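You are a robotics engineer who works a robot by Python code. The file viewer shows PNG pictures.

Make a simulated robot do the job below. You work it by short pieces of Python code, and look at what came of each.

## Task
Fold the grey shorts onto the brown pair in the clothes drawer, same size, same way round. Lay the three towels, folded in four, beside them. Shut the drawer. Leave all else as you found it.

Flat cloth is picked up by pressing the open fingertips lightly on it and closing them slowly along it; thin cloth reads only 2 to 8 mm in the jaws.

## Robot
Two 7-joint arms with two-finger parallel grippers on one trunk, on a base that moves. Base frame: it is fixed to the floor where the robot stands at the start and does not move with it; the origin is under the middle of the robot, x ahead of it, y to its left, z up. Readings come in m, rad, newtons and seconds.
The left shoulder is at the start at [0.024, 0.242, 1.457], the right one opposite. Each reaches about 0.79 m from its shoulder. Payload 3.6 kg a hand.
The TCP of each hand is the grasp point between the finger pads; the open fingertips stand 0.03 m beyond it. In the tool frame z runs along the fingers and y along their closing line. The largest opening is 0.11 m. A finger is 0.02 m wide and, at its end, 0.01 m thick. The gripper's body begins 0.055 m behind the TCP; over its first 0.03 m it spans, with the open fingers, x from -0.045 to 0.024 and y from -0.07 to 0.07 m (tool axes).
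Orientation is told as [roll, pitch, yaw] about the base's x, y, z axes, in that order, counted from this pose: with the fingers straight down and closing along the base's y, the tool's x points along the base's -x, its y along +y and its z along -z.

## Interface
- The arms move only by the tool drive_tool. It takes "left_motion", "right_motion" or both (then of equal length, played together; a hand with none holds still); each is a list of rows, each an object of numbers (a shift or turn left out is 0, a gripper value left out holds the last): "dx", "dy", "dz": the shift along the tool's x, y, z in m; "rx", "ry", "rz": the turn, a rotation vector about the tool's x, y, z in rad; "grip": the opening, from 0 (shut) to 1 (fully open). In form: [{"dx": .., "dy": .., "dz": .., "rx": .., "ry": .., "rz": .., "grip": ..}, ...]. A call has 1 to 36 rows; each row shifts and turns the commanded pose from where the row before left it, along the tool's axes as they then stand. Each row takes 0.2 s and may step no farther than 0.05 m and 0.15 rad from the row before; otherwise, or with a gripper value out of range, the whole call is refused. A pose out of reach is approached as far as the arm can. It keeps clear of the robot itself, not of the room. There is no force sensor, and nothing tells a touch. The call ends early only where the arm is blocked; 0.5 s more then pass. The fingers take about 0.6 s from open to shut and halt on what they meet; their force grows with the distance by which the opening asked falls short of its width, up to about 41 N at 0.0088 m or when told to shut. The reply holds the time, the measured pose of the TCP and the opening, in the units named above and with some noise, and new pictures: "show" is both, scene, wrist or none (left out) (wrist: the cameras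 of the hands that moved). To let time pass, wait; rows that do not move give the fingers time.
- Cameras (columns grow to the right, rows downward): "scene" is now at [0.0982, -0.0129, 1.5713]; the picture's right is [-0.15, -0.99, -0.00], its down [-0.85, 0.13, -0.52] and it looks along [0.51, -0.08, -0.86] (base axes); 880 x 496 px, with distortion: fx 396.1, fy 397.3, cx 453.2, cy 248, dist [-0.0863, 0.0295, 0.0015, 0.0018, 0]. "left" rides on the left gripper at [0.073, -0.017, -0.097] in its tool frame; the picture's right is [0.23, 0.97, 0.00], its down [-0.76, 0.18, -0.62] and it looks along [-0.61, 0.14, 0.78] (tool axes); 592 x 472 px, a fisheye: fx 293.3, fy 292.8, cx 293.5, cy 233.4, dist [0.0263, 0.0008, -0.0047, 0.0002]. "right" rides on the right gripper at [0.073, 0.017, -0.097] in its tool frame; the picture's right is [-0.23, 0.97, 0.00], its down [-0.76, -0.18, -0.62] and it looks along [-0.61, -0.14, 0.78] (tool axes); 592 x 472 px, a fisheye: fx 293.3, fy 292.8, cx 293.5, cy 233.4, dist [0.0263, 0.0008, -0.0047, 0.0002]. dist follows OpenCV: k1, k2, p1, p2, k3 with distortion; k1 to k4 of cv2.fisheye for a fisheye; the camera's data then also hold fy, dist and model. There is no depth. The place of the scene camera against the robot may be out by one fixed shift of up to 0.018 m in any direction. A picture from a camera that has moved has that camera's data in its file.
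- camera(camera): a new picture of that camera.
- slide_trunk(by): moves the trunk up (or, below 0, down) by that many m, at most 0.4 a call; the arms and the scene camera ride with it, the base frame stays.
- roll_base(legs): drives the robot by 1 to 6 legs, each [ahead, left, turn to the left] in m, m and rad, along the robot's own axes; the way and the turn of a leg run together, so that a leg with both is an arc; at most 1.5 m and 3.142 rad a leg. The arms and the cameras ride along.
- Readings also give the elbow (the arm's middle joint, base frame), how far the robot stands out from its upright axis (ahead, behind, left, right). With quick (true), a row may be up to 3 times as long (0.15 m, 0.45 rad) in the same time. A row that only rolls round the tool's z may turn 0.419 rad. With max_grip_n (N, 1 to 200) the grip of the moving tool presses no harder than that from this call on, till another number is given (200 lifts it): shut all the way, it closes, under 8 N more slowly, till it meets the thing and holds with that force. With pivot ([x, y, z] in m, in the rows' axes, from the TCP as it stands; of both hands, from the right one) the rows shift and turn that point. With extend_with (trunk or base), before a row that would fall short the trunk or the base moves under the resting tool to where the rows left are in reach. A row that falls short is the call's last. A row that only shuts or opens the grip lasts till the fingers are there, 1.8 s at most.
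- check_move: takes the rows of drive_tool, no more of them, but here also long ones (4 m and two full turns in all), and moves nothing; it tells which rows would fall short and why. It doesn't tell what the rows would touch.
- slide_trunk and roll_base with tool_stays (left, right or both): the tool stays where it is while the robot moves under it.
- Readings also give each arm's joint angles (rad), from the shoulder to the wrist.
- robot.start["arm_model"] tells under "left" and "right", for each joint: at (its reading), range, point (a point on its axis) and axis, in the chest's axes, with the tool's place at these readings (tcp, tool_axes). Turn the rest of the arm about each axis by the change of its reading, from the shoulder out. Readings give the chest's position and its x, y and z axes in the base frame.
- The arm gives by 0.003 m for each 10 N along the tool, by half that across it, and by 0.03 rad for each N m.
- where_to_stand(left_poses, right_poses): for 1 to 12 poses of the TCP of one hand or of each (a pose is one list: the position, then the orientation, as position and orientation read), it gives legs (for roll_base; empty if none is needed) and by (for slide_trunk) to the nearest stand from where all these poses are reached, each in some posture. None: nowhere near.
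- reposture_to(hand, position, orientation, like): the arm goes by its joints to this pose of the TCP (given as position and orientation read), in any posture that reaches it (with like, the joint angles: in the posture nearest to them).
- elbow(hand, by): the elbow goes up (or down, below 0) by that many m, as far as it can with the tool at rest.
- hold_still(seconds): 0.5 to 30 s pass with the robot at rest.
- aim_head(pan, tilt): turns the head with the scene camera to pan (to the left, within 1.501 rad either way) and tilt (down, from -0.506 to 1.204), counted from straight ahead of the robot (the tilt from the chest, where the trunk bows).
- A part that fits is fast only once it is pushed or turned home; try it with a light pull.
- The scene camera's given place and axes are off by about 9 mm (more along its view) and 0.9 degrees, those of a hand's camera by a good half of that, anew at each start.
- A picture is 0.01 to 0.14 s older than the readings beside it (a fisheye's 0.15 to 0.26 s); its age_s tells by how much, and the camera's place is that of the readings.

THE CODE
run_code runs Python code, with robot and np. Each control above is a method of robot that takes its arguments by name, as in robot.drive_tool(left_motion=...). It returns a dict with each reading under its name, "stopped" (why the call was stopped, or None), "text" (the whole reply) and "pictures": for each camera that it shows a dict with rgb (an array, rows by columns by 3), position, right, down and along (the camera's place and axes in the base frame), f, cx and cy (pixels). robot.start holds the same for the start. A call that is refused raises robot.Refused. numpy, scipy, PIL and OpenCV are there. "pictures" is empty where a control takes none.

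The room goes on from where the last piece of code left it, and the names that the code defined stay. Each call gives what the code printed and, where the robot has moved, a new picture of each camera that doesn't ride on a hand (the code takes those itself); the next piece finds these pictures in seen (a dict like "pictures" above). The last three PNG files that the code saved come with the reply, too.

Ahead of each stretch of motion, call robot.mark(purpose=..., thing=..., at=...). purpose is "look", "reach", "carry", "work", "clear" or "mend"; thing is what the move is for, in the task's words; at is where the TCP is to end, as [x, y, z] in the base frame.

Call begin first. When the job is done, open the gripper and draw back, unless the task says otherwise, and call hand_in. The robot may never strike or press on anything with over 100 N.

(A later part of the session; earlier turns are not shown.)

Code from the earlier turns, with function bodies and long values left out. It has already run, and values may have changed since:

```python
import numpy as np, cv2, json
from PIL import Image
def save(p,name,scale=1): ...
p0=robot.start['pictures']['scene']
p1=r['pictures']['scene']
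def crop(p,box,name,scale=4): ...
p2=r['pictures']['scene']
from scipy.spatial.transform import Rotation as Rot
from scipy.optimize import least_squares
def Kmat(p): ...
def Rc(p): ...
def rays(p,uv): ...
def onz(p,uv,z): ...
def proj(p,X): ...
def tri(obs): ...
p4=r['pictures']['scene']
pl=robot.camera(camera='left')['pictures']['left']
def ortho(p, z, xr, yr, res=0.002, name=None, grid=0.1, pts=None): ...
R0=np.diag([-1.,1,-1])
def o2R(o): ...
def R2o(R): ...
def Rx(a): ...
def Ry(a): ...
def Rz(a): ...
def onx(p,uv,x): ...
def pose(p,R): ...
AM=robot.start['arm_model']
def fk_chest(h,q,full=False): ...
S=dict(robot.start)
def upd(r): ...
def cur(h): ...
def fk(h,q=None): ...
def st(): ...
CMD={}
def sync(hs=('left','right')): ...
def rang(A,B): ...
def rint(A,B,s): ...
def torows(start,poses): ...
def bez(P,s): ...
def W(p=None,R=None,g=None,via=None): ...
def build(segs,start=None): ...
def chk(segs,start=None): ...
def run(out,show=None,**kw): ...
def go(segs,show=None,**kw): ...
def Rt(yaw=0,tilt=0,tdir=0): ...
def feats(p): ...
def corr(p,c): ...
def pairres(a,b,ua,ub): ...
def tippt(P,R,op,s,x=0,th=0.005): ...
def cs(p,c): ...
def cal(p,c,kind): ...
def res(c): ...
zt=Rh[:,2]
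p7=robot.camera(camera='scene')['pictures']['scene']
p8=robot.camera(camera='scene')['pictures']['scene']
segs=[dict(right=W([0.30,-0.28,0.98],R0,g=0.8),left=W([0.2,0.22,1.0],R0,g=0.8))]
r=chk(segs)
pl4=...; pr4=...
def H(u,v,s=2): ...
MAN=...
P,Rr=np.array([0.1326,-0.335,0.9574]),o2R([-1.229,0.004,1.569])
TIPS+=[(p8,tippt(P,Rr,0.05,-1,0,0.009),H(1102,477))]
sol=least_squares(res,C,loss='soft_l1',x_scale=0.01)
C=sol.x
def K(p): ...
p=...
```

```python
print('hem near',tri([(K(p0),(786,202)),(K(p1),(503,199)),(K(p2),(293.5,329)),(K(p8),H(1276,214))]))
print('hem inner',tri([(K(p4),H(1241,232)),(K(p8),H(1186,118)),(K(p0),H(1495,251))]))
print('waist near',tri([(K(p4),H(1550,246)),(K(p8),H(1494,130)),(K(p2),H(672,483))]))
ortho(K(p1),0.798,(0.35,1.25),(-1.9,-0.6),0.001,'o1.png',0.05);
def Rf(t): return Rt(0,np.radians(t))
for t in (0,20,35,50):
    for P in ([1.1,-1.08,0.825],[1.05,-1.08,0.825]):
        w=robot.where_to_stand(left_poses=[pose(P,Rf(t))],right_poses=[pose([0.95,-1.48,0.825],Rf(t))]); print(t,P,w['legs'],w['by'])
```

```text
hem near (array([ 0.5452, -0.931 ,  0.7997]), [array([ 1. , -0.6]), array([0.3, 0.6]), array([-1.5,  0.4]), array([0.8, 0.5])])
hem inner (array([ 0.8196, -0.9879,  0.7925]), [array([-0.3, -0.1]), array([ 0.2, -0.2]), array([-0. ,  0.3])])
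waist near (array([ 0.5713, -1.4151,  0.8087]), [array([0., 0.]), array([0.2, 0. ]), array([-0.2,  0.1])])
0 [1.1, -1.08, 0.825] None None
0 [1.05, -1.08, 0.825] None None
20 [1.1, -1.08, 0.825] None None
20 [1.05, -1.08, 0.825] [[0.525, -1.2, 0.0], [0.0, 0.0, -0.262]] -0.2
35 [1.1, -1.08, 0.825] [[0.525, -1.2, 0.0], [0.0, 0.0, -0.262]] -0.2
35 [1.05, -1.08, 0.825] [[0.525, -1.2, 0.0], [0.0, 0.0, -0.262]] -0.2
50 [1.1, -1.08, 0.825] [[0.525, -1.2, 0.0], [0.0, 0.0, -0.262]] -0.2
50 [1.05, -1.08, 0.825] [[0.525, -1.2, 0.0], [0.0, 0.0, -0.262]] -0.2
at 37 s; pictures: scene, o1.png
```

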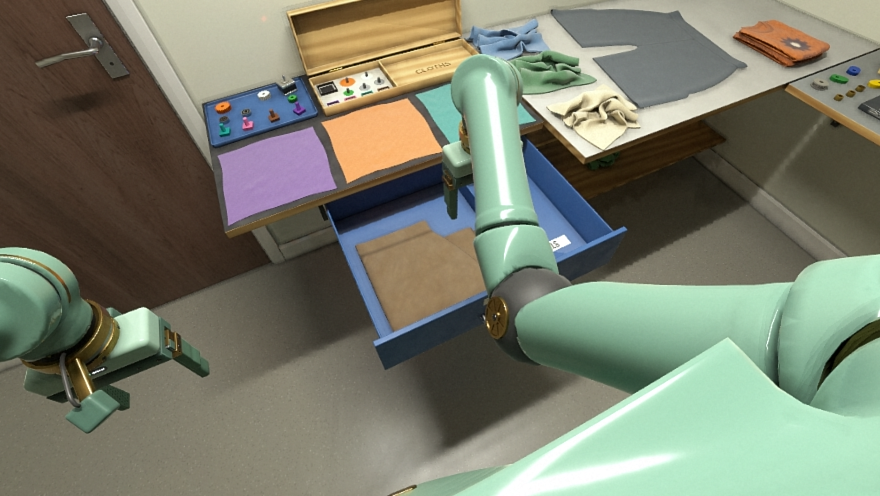

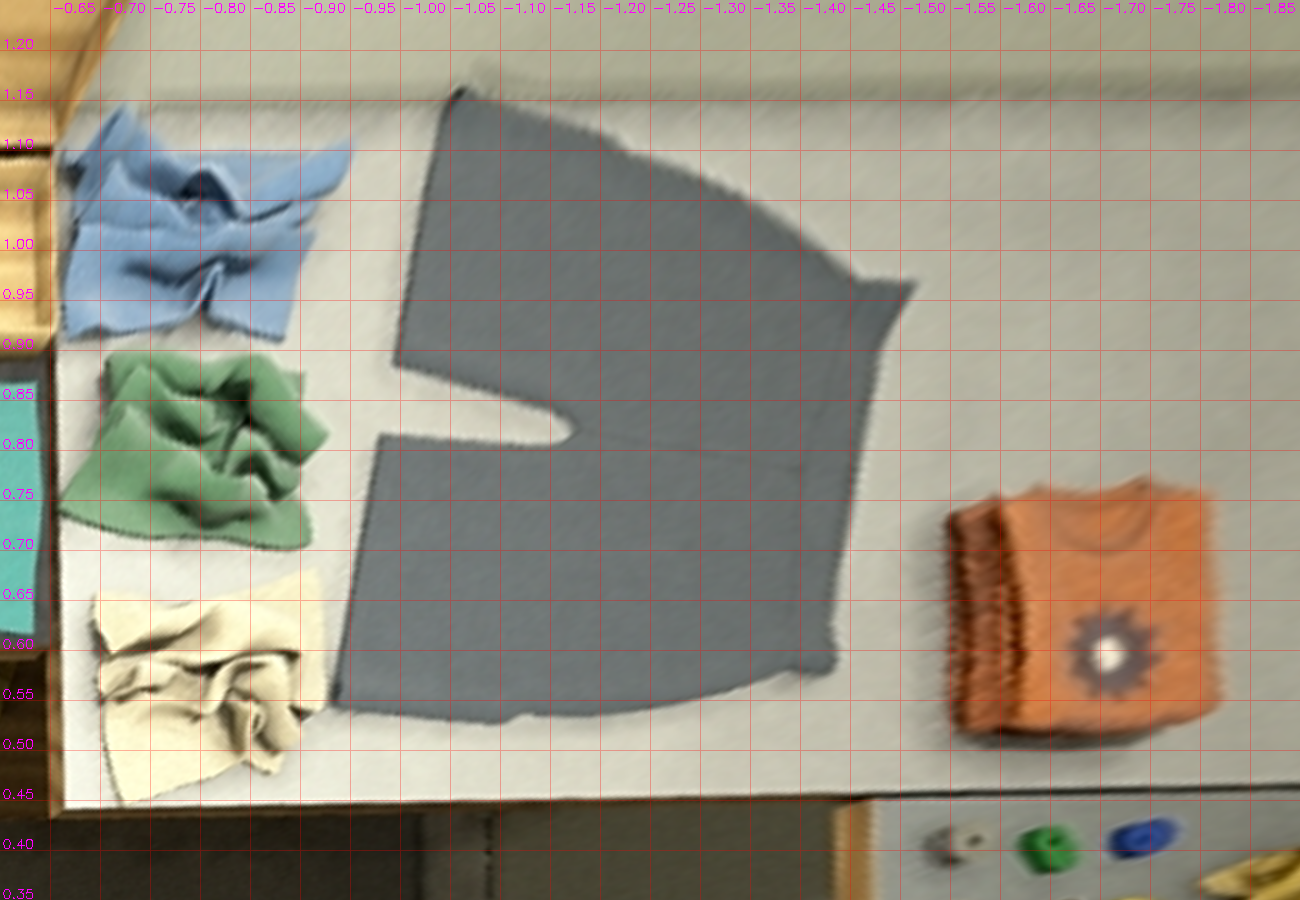

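```python
def chest_for(x,y,hd,cz):
    cx=np.interp(cz,[1.104,1.155,1.255,1.355,1.457],[0.083,0.066,0.036,0.0145,0.003]); pt=np.interp(cz,[1.104,1.155,1.255,1.355,1.457],[0.233,0.185,0.10,0.039,0.011])
    return np.array([x,y,0])+Rz(hd)@np.array([cx,0,cz]),Rz(hd)@Ry(pt)
def ik(h,P,R,chest=None,q0=None,tries=6):
    c,Cm=chest if chest is not None else (np.array(S['chest position']),np.array(S['chest axes']).T)
    Pc=Cm.T@(np.array(P)-c); Rcc=Cm.T@R; rg=np.array(AM[h]['range']); best=None
    rng=np.random.default_rng(0)
    for k in range(tries):
        s=np.array(q0 if q0 is not None else [0.8,0.8,-1.2,1.4,1.3,-1.4,1.3])+(rng.normal(size=7)*0.6 if k else 0)
        s=np.clip(s,rg[:,0]+0.06,rg[:,1]-0.06)
        def f(q):
            p,Q=fk_chest(h,q); return np.r_[p-Pc,0.2*Rot.from_matrix(Q@Rcc.T).as_rotvec(),1e-3*(q-s)]
        so=least_squares(f,s,bounds=(rg[:,0]+0.05,rg[:,1]-0.05),max_nfev=60)
        e=np.linalg.norm(so.fun[:6])
        if best is None or e<best[0]: best=(e,so.x)
        if e<1e-3: break
    return best
for t in (15,25,35):
    RL=Rt(-0.2,np.radians(t),-0.2); RR=Rt(-0.17,np.radians(t),-0.17)
    PL=[1.105,-1.08,0.826]; PR=[0.925,-1.455,0.826]
    w=robot.where_to_stand(left_poses=[pose(PL,RL)],right_poses=[pose(PR,RR)]); print(t,w['legs'],w['by'])
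    for stn in ((0.32,-1.18,-0.3,1.155),(0.30,-1.18,-0.4,1.155),(0.28,-1.15,-0.3,1.155),(0.30,-1.18,-0.3,1.104)):
        a=ik('left',PL,RL,chest_for(*stn),tries=2); b=ik('right',PR,RR,chest_for(*stn),tries=2); print('  ',stn,'%.3f %.3f'%(a[0],b[0]),a[1].round(2),b[1].round(2))
```

```text
15 None None
   (0.32, -1.18, -0.3, 1.155) 0.004 0.000 [ 1.47  0.22 -1.07  0.2   1.43 -1.3   0.43] [ 1.32  0.13 -1.18  0.91  1.36 -1.59  1.06]
   (0.3, -1.18, -0.4, 1.155) 0.003 0.005 [ 1.45  0.34 -0.99  0.2   1.41 -1.31  0.4 ] [ 1.46 -0.28 -1.18  0.2   1.35 -1.31  0.63]
   (0.28, -1.15, -0.3, 1.155) 0.038 0.001 [ 1.5   0.19 -1.39  0.19  1.66 -1.14  0.43] [ 1.47 -0.13 -1.14  0.21  1.37 -1.33  0.59]
   (0.3, -1.18, -0.3, 1.104) 0.000 0.000 [ 1.57  0.28 -1.03  0.34  1.45 -1.48  0.54] [ 1.44  0.14 -1.15  0.97  1.45 -1.73  1.14]
25 None None
   (0.32, -1.18, -0.3, 1.155) 0.000 0.000 [ 1.33  0.45 -1.09  0.73  1.3  -1.24  0.7 ] [ 1.26  0.23 -1.21  1.13  1.17 -1.46  1.15]
   (0.3, -1.18, -0.4, 1.155) 0.000 0.000 [ 1.3   0.58 -1.06  0.76  1.33 -1.23  0.69] [ 1.35 -0.05 -1.24  0.72  1.18 -1.3   0.92]
   (0.28, -1.15, -0.3, 1.155) 0.017 0.000 [ 1.46  0.18 -1.15  0.2   1.37 -1.01  0.39] [ 1.34  0.12 -1.2   0.78  1.21 -1.3   0.89]
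   (0.3, -1.18, -0.3, 1.104) 0.000 0.000 [ 1.43  0.5  -1.05  0.83  1.35 -1.38  0.77] [ 1.38  0.23 -1.17  1.19  1.26 -1.61  1.21]
35 [[0.525, -1.2, 0.0], [0.0, 0.0, -0.262]] -0.2
   (0.32, -1.18, -0.3, 1.155) 0.000 0.000 [ 1.25  0.56 -1.12  0.97  1.11 -1.07  0.85] [ 1.2   0.3  -1.22  1.28  0.94 -1.34  1.24]
   (0.3, -1.18, -0.4, 1.155) 0.000 0.000 [ 1.21  0.69 -1.08  0.99  1.14 -1.05  0.83] [ 1.28  0.06 -1.28  0.96  0.97 -1.2   1.07]
   (0.28, -1.15, -0.3, 1.155) 0.000 0.000 [ 1.4   0.25 -1.16  0.35  1.25 -0.88  0.48] [ 1.28  0.22 -1.23  1.    1.   -1.18  1.03]
   (0.3, -1.18, -0.3, 1.104) 0.000 0.000 [ 1.35  0.6  -1.07  1.06  1.17 -1.22  0.87] [ 1.31  0.3  -1.17  1.35  1.04 -1.49  1.28]
at 37 s; pictures: scene
```

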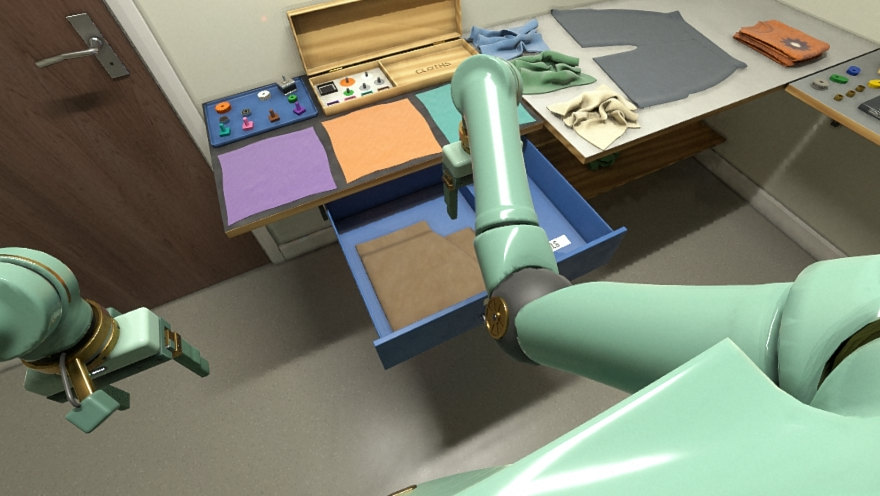

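```python
robot.mark(purpose="reach",thing="grey shorts",at=[1.105,-1.08,0.826])
r=upd(robot.elbow(hand='right',by=0.13)); 
r=upd(robot.roll_base(legs=[[0,-0.76,0],[0.24,-0.39,0]])); sync(); st()
r=upd(robot.aim_head(pan=-0.08,tilt=0.72)); p10=r['pictures']['scene']; save(p10,'s.png',2)
ortho(K(p10),0.798,(0.35,1.25),(-1.9,-0.6),0.001,'o1.png',0.05);
```

```text
left [ 0.4299 -0.9317  1.0001] [-0.002  0.009 -0.014] open 0.0881 q [ 1.12  0.86 -1.49  1.92  1.69 -1.69  1.59] elb [ 0.28 -0.69  1.25]
right [ 0.5239 -1.4327  0.981 ] [ 0.004  0.    -0.01 ] open 0.0877 q [ 1.1   0.74 -1.37  1.42  1.72 -1.64  1.16] elb [ 0.28 -1.58  1.24]
t 47.4 base [0.0379, -1.1464, -0.018] chest [0.0513, -1.1492, 1.3539] [0.9991, -0.0131, -0.0401] out [0.55, 0.3, 0.52, 0.5] trunk [-0.467, 0.296]
at 49 s; pictures: scene, s.png, o1.png
```

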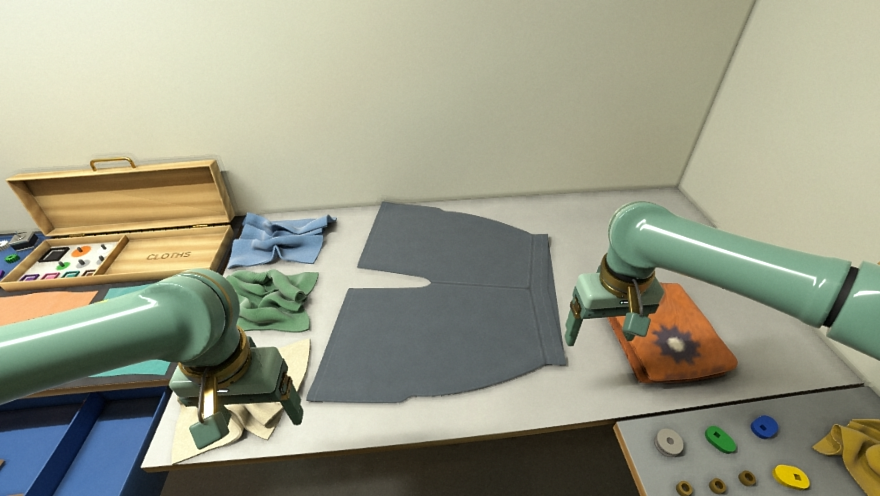

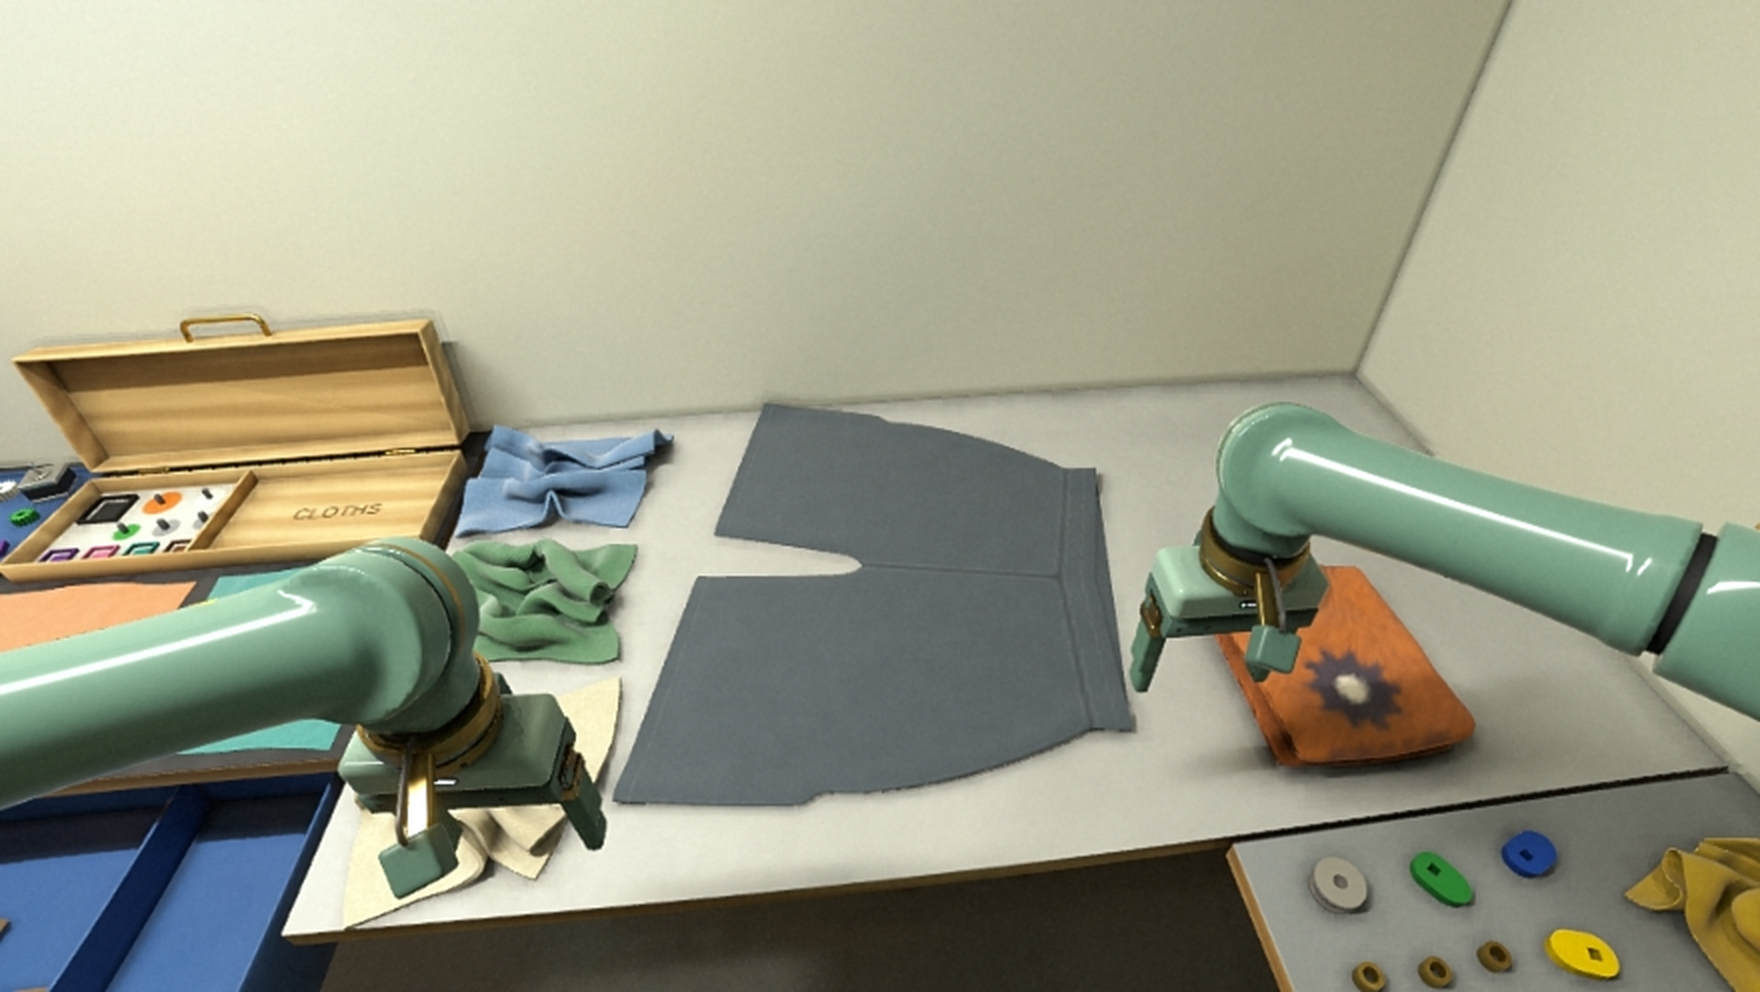

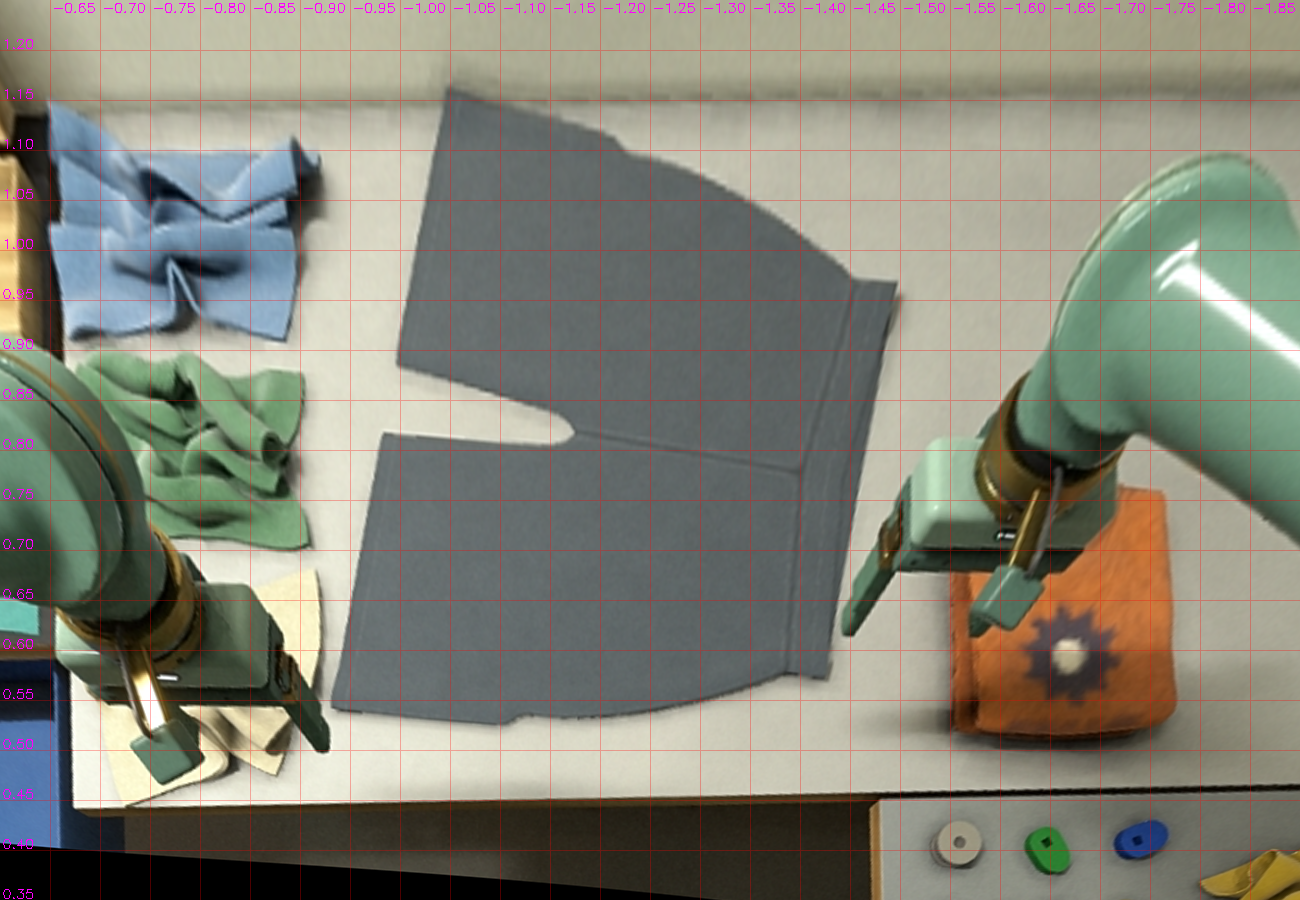

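```python
print('table corner',tri([(K(p10),H(282,935)),(K(p8),H(1171,314)),(K(p7),H(1298,166))]))
print('hem near',tri([(K(p0),(786,202)),(K(p1),(503,199)),(K(p10),H(613,801))]))
print('hem inner',tri([(K(p4),H(1241,232)),(K(p10),H(696,576))]))
print('hem far',tri([(K(p4),H(1148,119)),(K(p10),H(764,404))]))
print('waist far',tri([(K(p4),H(1405,118)),(K(p10),H(1096,468))]))
print('waist near',tri([(K(p4),H(1550,246)),(K(p10),H(1134,731))]))
print('cream corner',tri([(K(p4),H(1276,450)),(K(p10),H(345,927))]))
crop(p10,(490,215,610,385),'c0.png',7)
crop(p10,(290,185,450,425),'c1.png',5)
pl5=robot.camera(camera='left')['pictures']['left']; pr5=robot.camera(camera='right')['pictures']['right']
Image.fromarray(np.hstack([pl5['rgb'][::-1,::-1],pr5['rgb'][::-1,::-1]])).resize((1776,708),Image.LANCZOS).save('lr.png')
```

```text
table corner (array([ 0.4464, -0.669 ,  0.7922]), [array([ 0.1, -0.9]), array([-0.3,  0.4]), array([ 0.8, -0. ])])
hem near (array([ 0.5451, -0.9309,  0.7985]), [array([ 0.7, -0.3]), array([0.3, 1. ]), array([ 0. , -1.3])])
hem inner (array([ 0.8145, -0.9811,  0.7997]), [array([-0.1, -0.6]), array([0. , 0.8])])
hem far (array([ 1.1502, -1.0466,  0.8038]), [array([-0. , -0.4]), array([0. , 0.5])])
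waist far (array([ 0.9484, -1.4895,  0.8141]), [array([-0. , -0.2]), array([0. , 0.3])])
waist near (array([ 0.5723, -1.4251,  0.8018]), [array([0.4, 0.8]), array([-0.3, -1.5])])
cream corner (array([ 0.4448, -0.7253,  0.7994]), [array([-0., -0.]), array([-0.,  0.])])
at 49 s; pictures: c0.png, c1.png, lr.png
```

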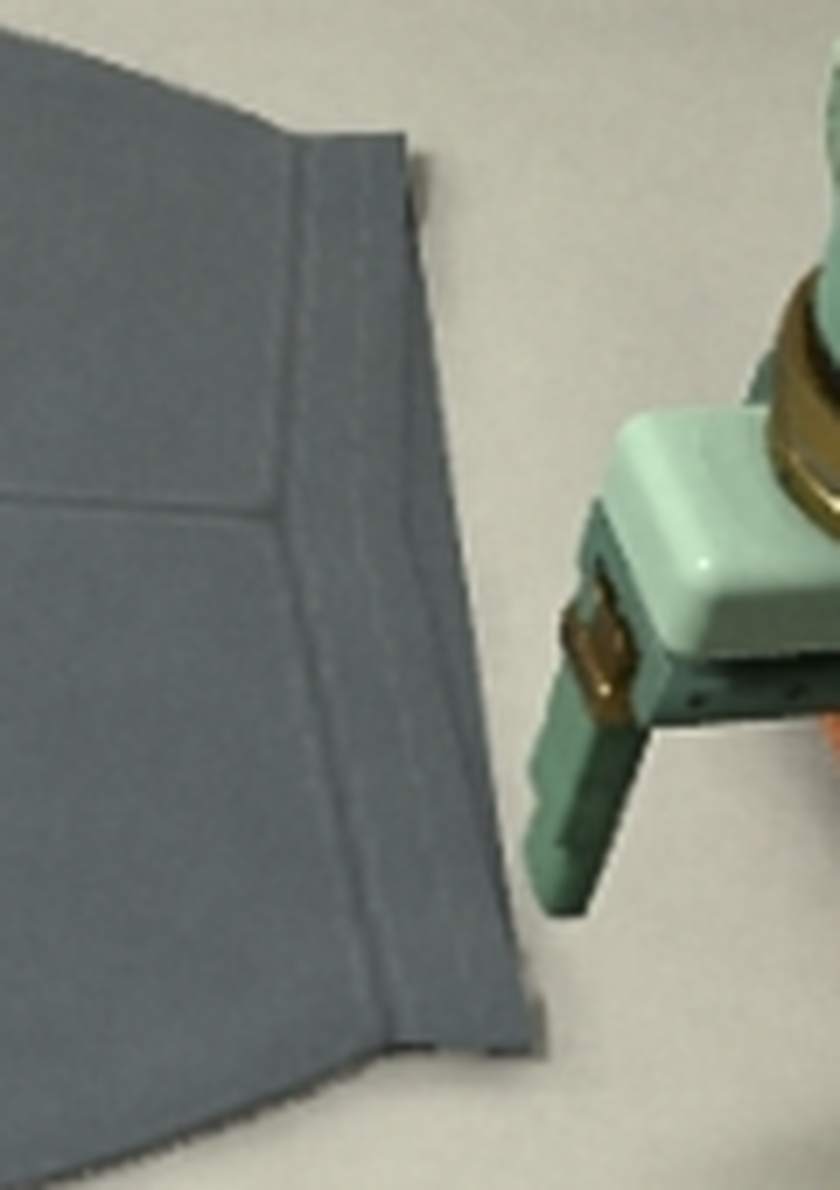

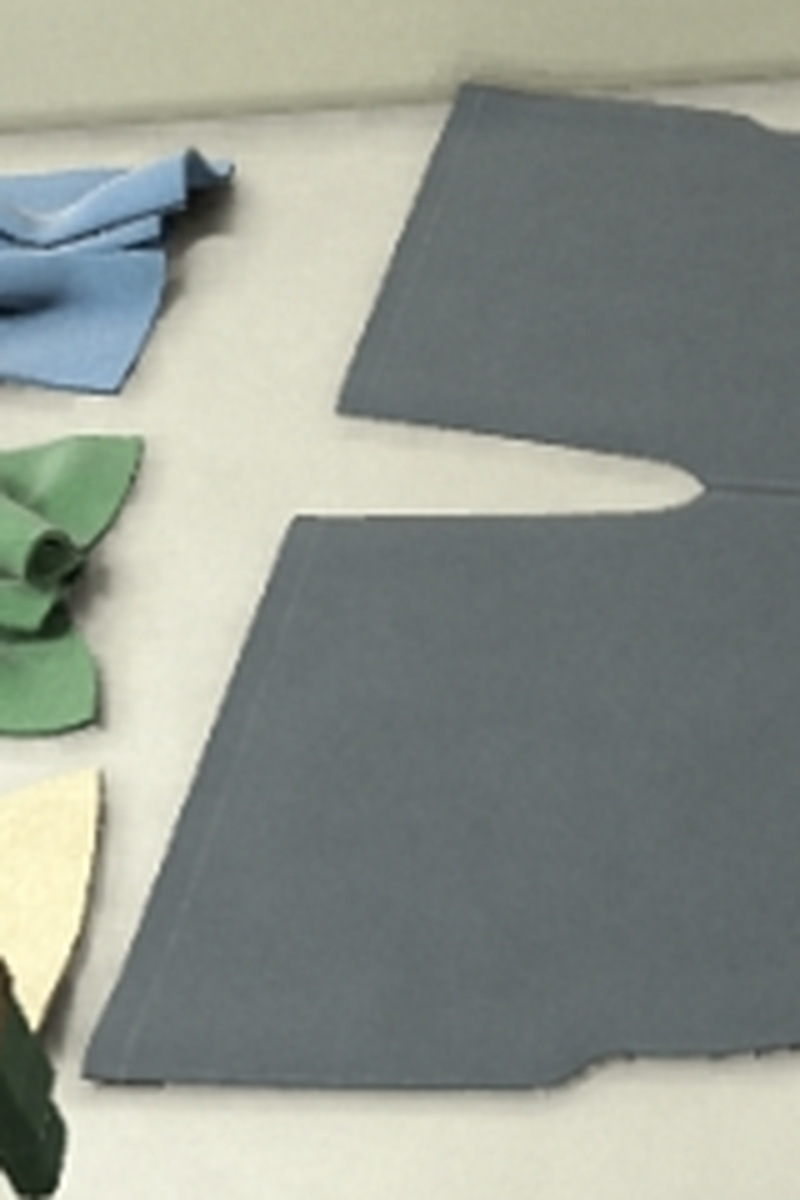

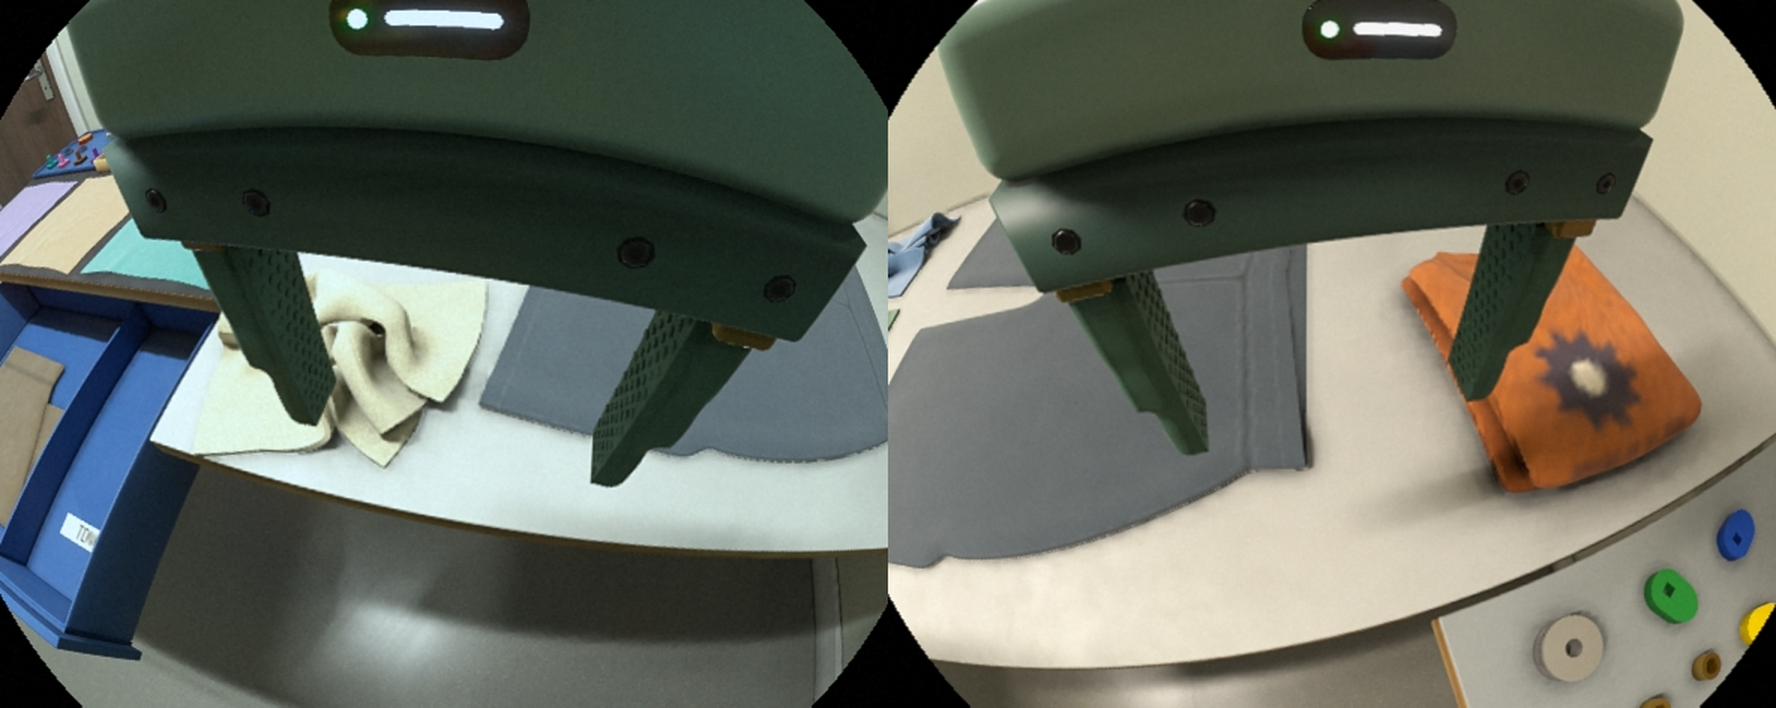

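```python
def F15(u,v,off=0): return (591-((u-off)/1.5-.5),471-(v/1.5-.5))
LOBS=[(pl,np.array([0.6104,-0.0318,0.638]),H(454,532)),(pl4,np.array([0.5397,-0.2682,0.6555]),H(111,436)),
 (pl5,np.array([0.4464,-0.669,0.7922]),F15(150,440)),(pl5,np.array([0.5451,-0.9309,0.7985]),F15(480,403)),(pl5,np.array([0.4448,-0.7253,0.7994]),F15(193,456)),
 (pl4,np.array([0.2303,-0.0383,0.7667]),H(172,208))]
def rl(c): return np.concatenate([(proj(corr(p,c),X)[0]-uv)/1.5 for p,X,uv in LOBS]+[c[:3]/0.007,c[3:]/0.003])
so=least_squares(rl,np.zeros(6),loss='soft_l1',x_scale=0.01); CL=so.x; print(CL,rl(np.zeros(6))[:12]*1.5,so.fun[:12]*1.5)
print('right check',proj(corr(pr5,C[9:15]),[0.5723,-1.4251,0.8018]),F15(1307,468,888))
def KL(p): return corr(p,CL)
def cam(n):
    p=robot.camera(camera=n)['pictures'][n]
    return KL(p) if n=='left' else K(p)
def hands(name='lr.png',scale=1.5):
    a,b=cam('left'),cam('right')
    Image.fromarray(np.hstack([a['rgb'][::-1,::-1],b['rgb'][::-1,::-1]])).resize((int(1184*scale),int(472*scale)),Image.LANCZOS).save(name); return a,b
def drive_to(x,y,hd,via=(),**kw):
    bx,by,bh=S['robot x, y, heading']; legs=[]
    for (X,Y,Hd) in list(via)+[(x,y,hd)]:
        d=Rz(-bh)[:2,:2]@np.array([X-bx,Y-by]); th=Hd-bh
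        if abs(th)>1e-4:
            V=np.array([[np.sin(th),-(1-np.cos(th))],[1-np.cos(th),np.sin(th)]])/th; d=np.linalg.solve(V,d)
        legs.append([float(d[0]),float(d[1]),float(th)]); bx,by,bh=X,Y,Hd
    r=upd(robot.roll_base(legs=legs,**kw)); sync()
    print([l for l in r['text'].split('\n') if any(w in l for w in('reach','block','short','bump','backed'))],'base',S['robot x, y, heading']); return r
TZ=0.792
r=upd(robot.slide_trunk(by=-0.2,tool_stays='both')); sync(); st()
```

```text
[ 0.0011 -0.0086  0.0038  0.0016 -0.0024  0.0096] [ 0.341  -2.3919 -1.1169 -1.9547 -6.9953 -0.2271  1.7061 -1.003  -6.9616  0.5342  4.2455 -2.7378] [ 0.9813 -0.0024 -1.8092  0.1482 -1.257  -0.2789  2.1771  0.5966 -1.6291  0.3438  0.616  -2.2044]
right check [[310.4192 160.2475]] (312.1666666666667, 159.5)
left [ 0.4298 -0.9314  1.0006] [-0.003  0.007 -0.014] open 0.0881 q [ 1.74  0.99 -1.42  2.25  2.37 -2.08  1.97] elb [ 0.32 -0.67  1.16]
right [ 0.5243 -1.4323  0.9819] [ 0.002  0.    -0.01 ] open 0.0877 q [ 1.63  0.95 -1.35  1.84  2.26 -2.1   1.6 ] elb [ 0.32 -1.63  1.13]
t 52.3 base [0.0377, -1.1462, -0.018] chest [0.1003, -1.1493, 1.1557] [0.9841, -0.0129, -0.1774] out [0.54, 0.3, 0.55, 0.55] trunk [-0.267, 0.496]
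at 52 s; pictures: scene
```

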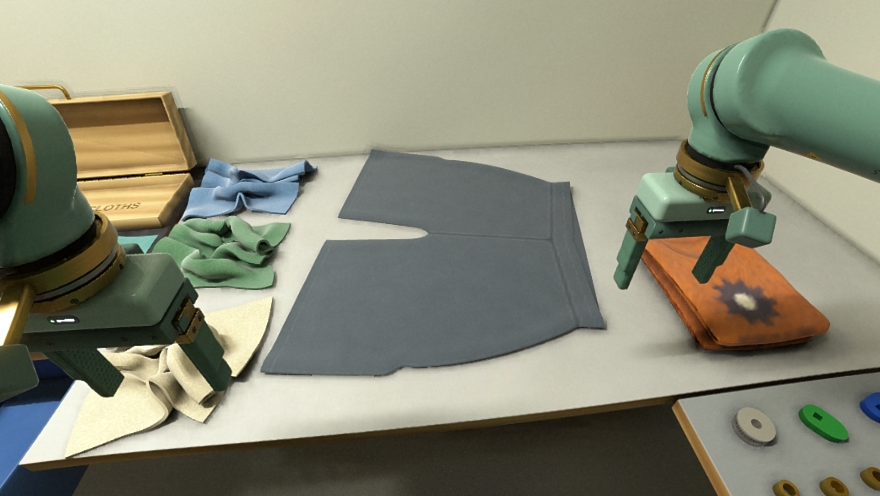

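```python
r=drive_to(0.31,-1.17,-0.27); st()
p11=cam('scene'); save(p11,'s.png',2)
ortho(p11,0.798,(0.5,1.25),(-1.7,-0.8),0.0008,'o1.png',0.05);
```

```text
[] base [0.3067, -1.1707, -0.251]
left [ 0.7431 -1.0549  1.0005] [-0.004  0.007 -0.26 ] open 0.0881 q [ 1.74  0.99 -1.42  2.25  2.37 -2.08  1.97] elb [ 0.7  -0.77  1.16]
right [ 0.7128 -1.5639  0.9819] [ 0.002  0.    -0.256] open 0.0877 q [ 1.63  0.95 -1.35  1.84  2.26 -2.1   1.6 ] elb [ 0.46 -1.71  1.13]
t 56.4 base [0.3067, -1.1707, -0.251] chest [0.3705, -1.1861, 1.1556] [0.9514, -0.2521, -0.1769] out [0.54, 0.31, 0.55, 0.55] trunk [-0.269, 0.494]
at 56 s; pictures: scene, s.png, o1.png
```

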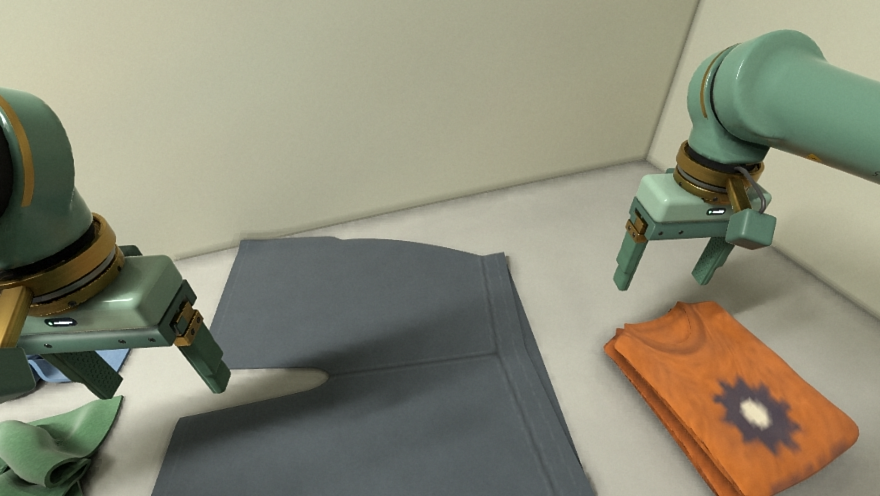

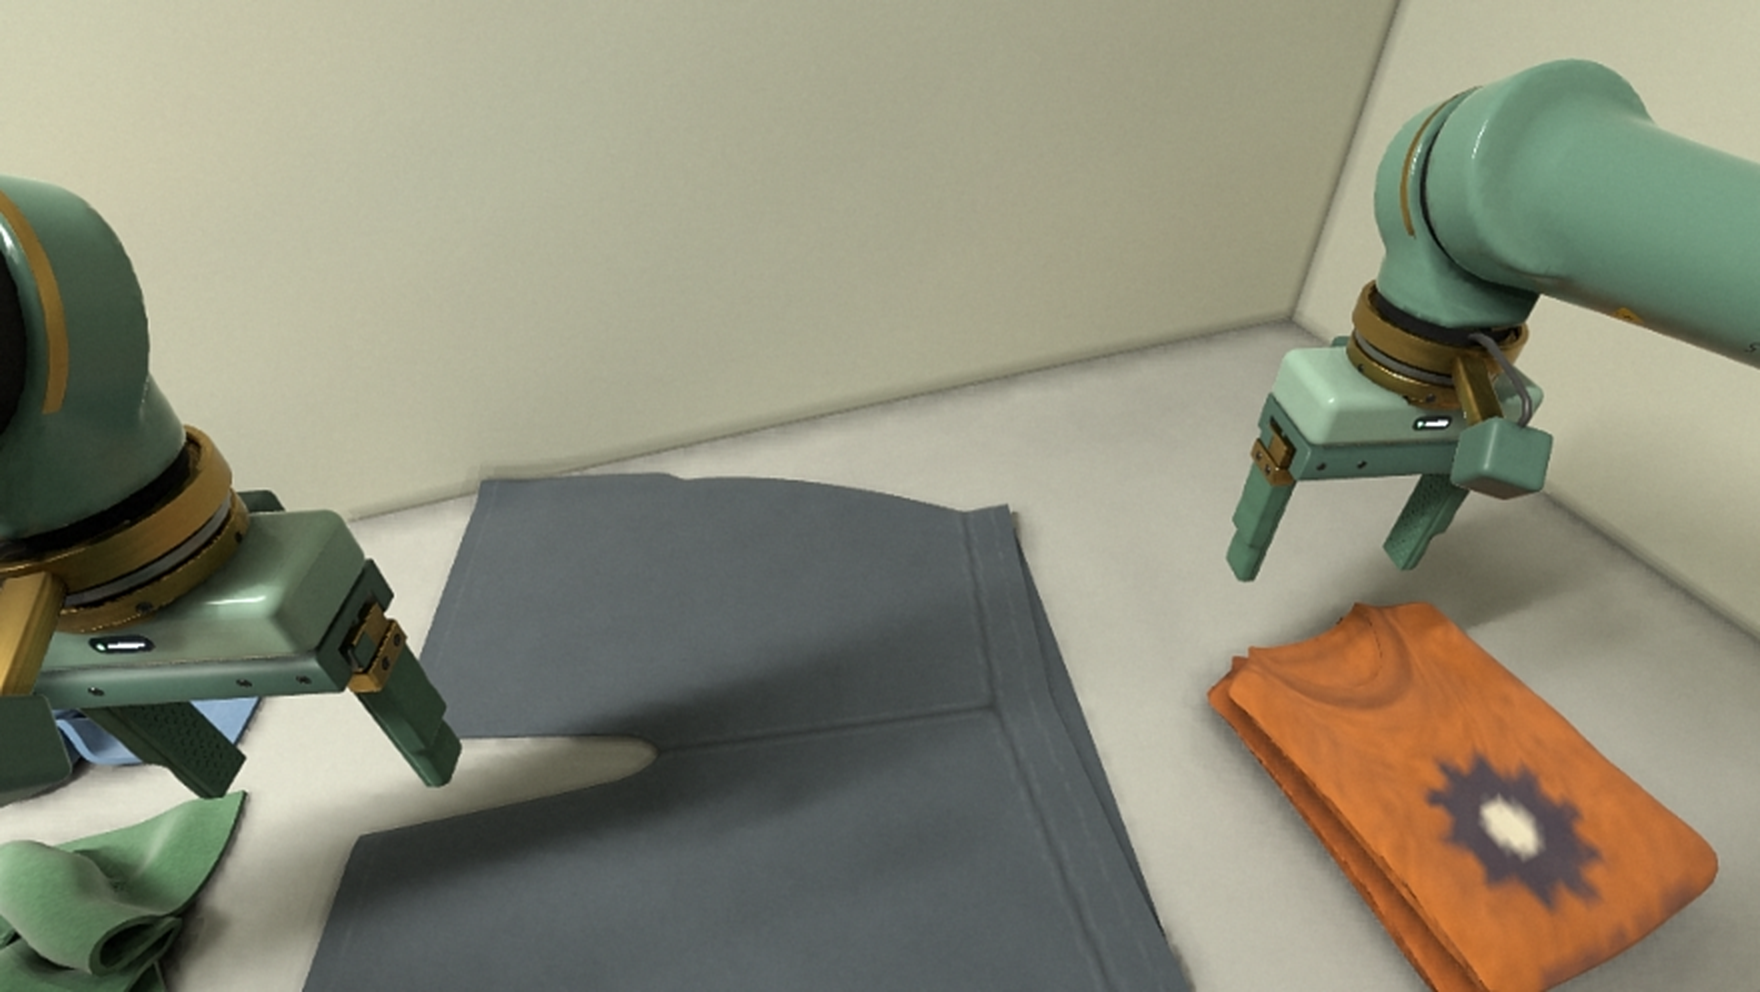

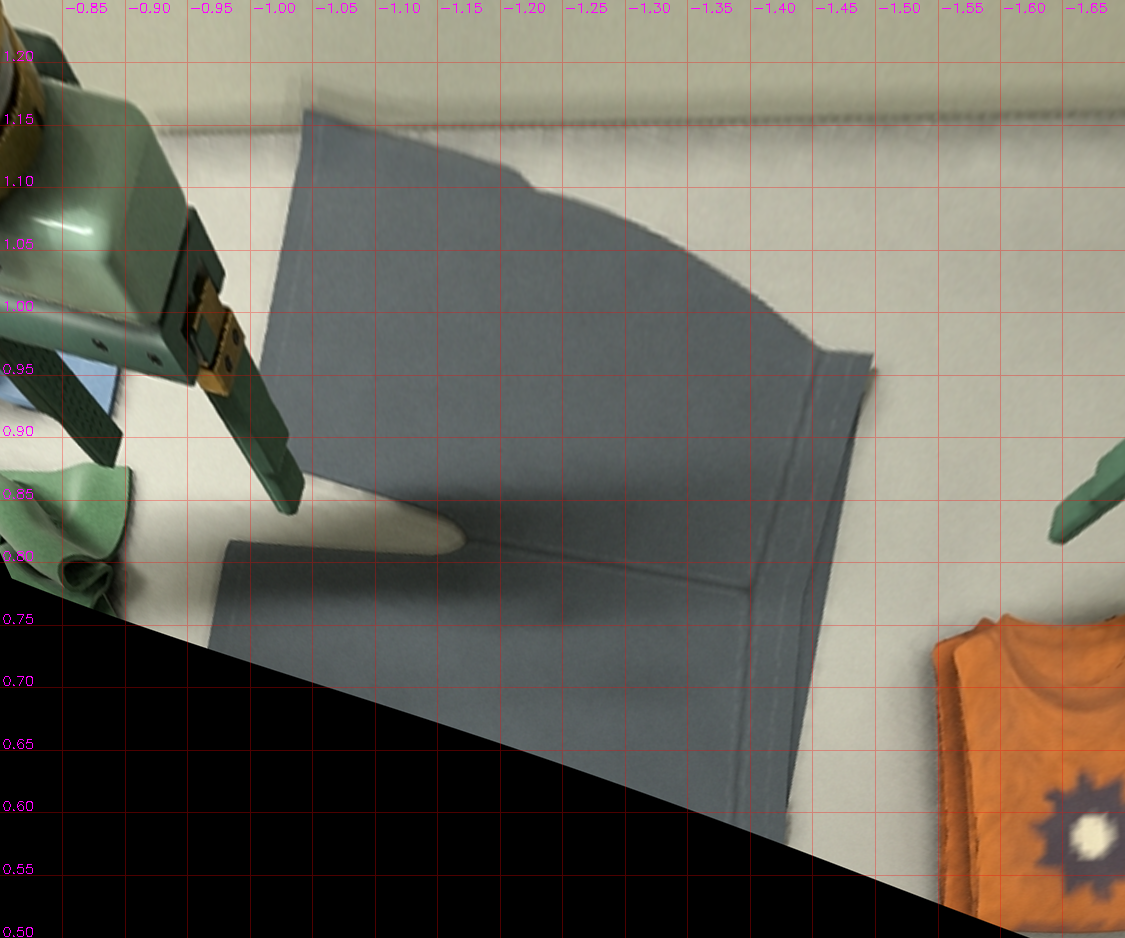

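```python
def tcp(tip,R): return np.asarray(tip,float)-0.03*R[:,2]
def tipof(h):
    p,R=cur(h); return p+0.03*R[:,2]
def low(R): return 0.01*abs(R[2,0])   # how far the fingertip's edge is under its middle
ya=-0.18
RL=Rt(ya,np.radians(35),ya); RR=Rt(ya,np.radians(25),ya)
TL=np.array([1.118,-1.082,TZ+0.004+low(RL)]); TR=np.array([0.932,-1.447,TZ+0.004+low(RR)])
up=np.array([0,0,1.])
robot.mark(purpose="reach",thing="grey shorts, far hem and waist corners",at=tcp(TL,RL).tolist())
segs=[dict(left=W(tcp(TL,RL)+[-0.008,0,0.03],RL,g=0.5,via=[np.array([1.0,-1.07,0.98])]),right=W(tcp(TR,RR)+0.03*up,RR,g=0.5,via=[np.array([0.88,-1.46,0.98])]))]
r=chk(segs+[dict(left=W(tcp(TL,RL)),right=W(tcp(TR,RR)))])
if 'every row' in r['text']:
    go(segs); st(); a,b=hands(); p12=cam('scene')
    print(proj(a,[TL,TR]),proj(b,[TR]))
```

```text
chk n=10: every row is in reach
left at [ 1.0932 -1.0789  0.856 ] err [ 0.0001  0.     -0.0003] ang 0.005 open 0.0551
right at [ 0.9198 -1.445   0.8575] err [ 0.0003 -0.0003  0.0001] ang 0.003 open 0.0548
left [ 1.0932 -1.0789  0.856 ] [ 0.    -0.606 -0.178] open 0.0551 q [ 1.34  0.49 -1.19  0.93  1.16 -1.13  0.89] elb [ 0.74 -0.91  1.05]
right [ 0.9198 -1.445   0.8575] [ 0.002 -0.436 -0.178] open 0.0548 q [ 1.36  0.32 -1.31  1.21  1.3  -1.48  1.24] elb [ 0.58 -1.57  1.04]
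t 58.6 base [0.3066, -1.1707, -0.251] chest [0.3707, -1.1865, 1.1556] [0.9514, -0.2519, -0.1773] out [0.76, 0.31, 0.44, 0.39] trunk [-0.269, 0.494]
[[ 298.9494  150.1506]
 [-141.3577   55.608 ]] [[288.5792 155.8696]]
at 59 s; pictures: scene, lr.png
```

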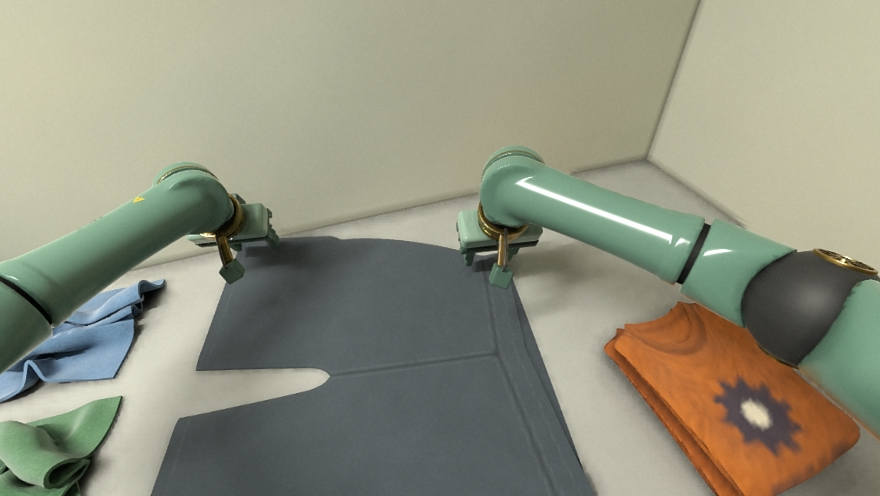

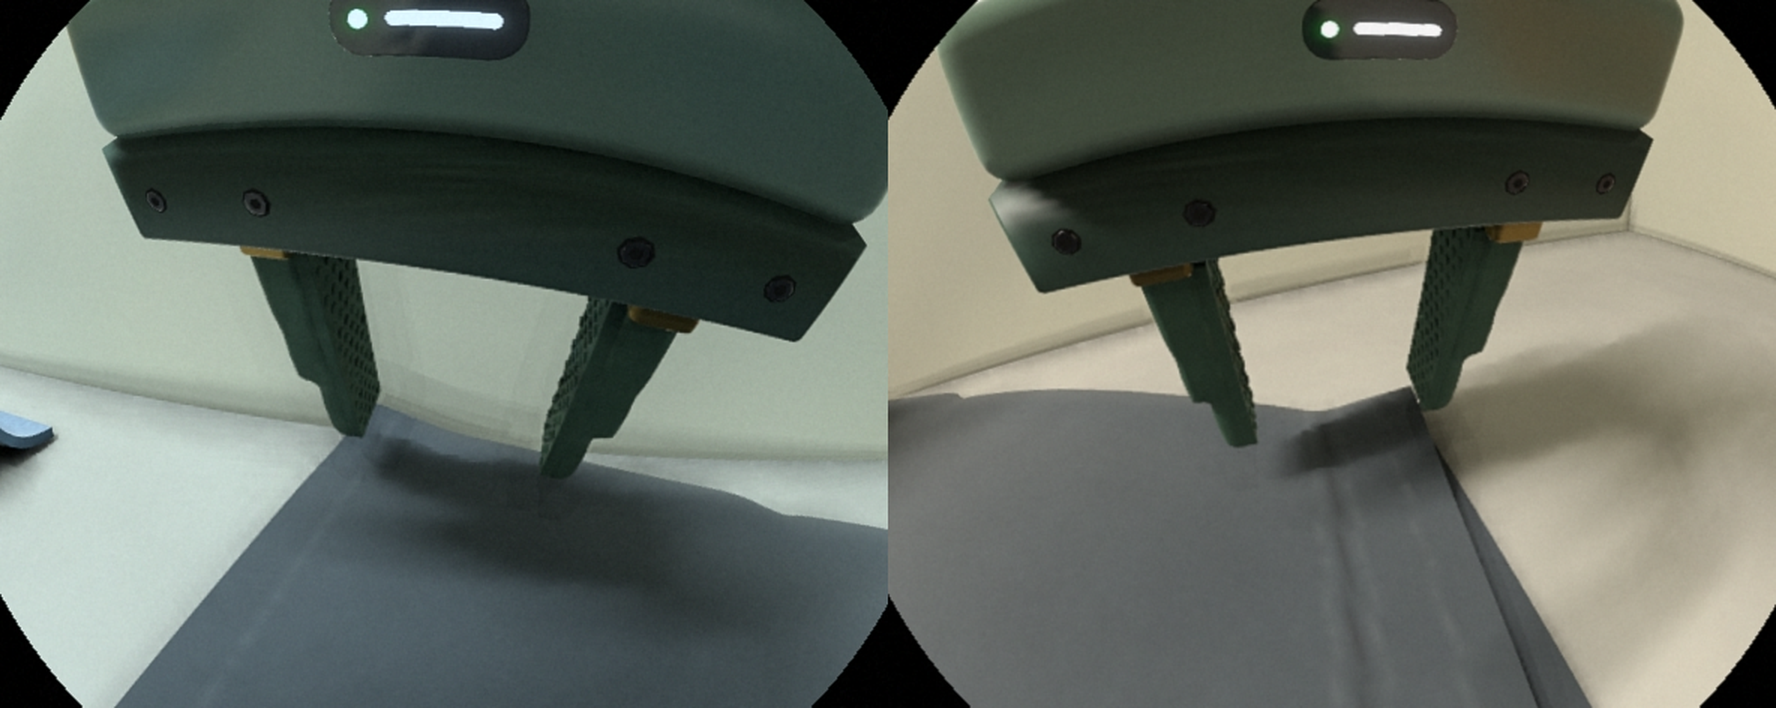

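```python
def errz(h): return cur(h)[0][2]-CMD[h][0][2]
def press(hs,want=0.0018,step=0.0025,maxd=0.014):
    d={h:0 for h in hs}
    for it in range(8):
        todo={h:min(step,max(0.001,want-errz(h)+0.0008)) for h in hs if errz(h)<want and d[h]<maxd}
        if not todo: break
        go([{h:W(CMD[h][0]-up*s) for h,s in todo.items()}])
        for h,s in todo.items(): d[h]+=s
    print('contact',{h:(round(errz(h),4),round(tipof(h)[2]-low(cur(h)[1]),4)) for h in hs})
go([dict(left=W(tcp(TL,RL)+0.002*up),right=W(tcp(TR,RR)+0.002*up),v=0.012)])
press(['left','right'])
a,b=hands()
```

```text
left at [ 1.0998 -1.079   0.8357] err [-0.0013 -0.0001  0.0074] ang 0.008 open 0.0551
right at [ 0.9189 -1.4448  0.8315] err [-0.0006 -0.0001  0.0021] ang 0.004 open 0.0548
contact {'left': (np.float64(0.0074), np.float64(0.8055)), 'right': (np.float64(0.0021), np.float64(0.8001))}
at 60 s; pictures: scene, lr.png
```

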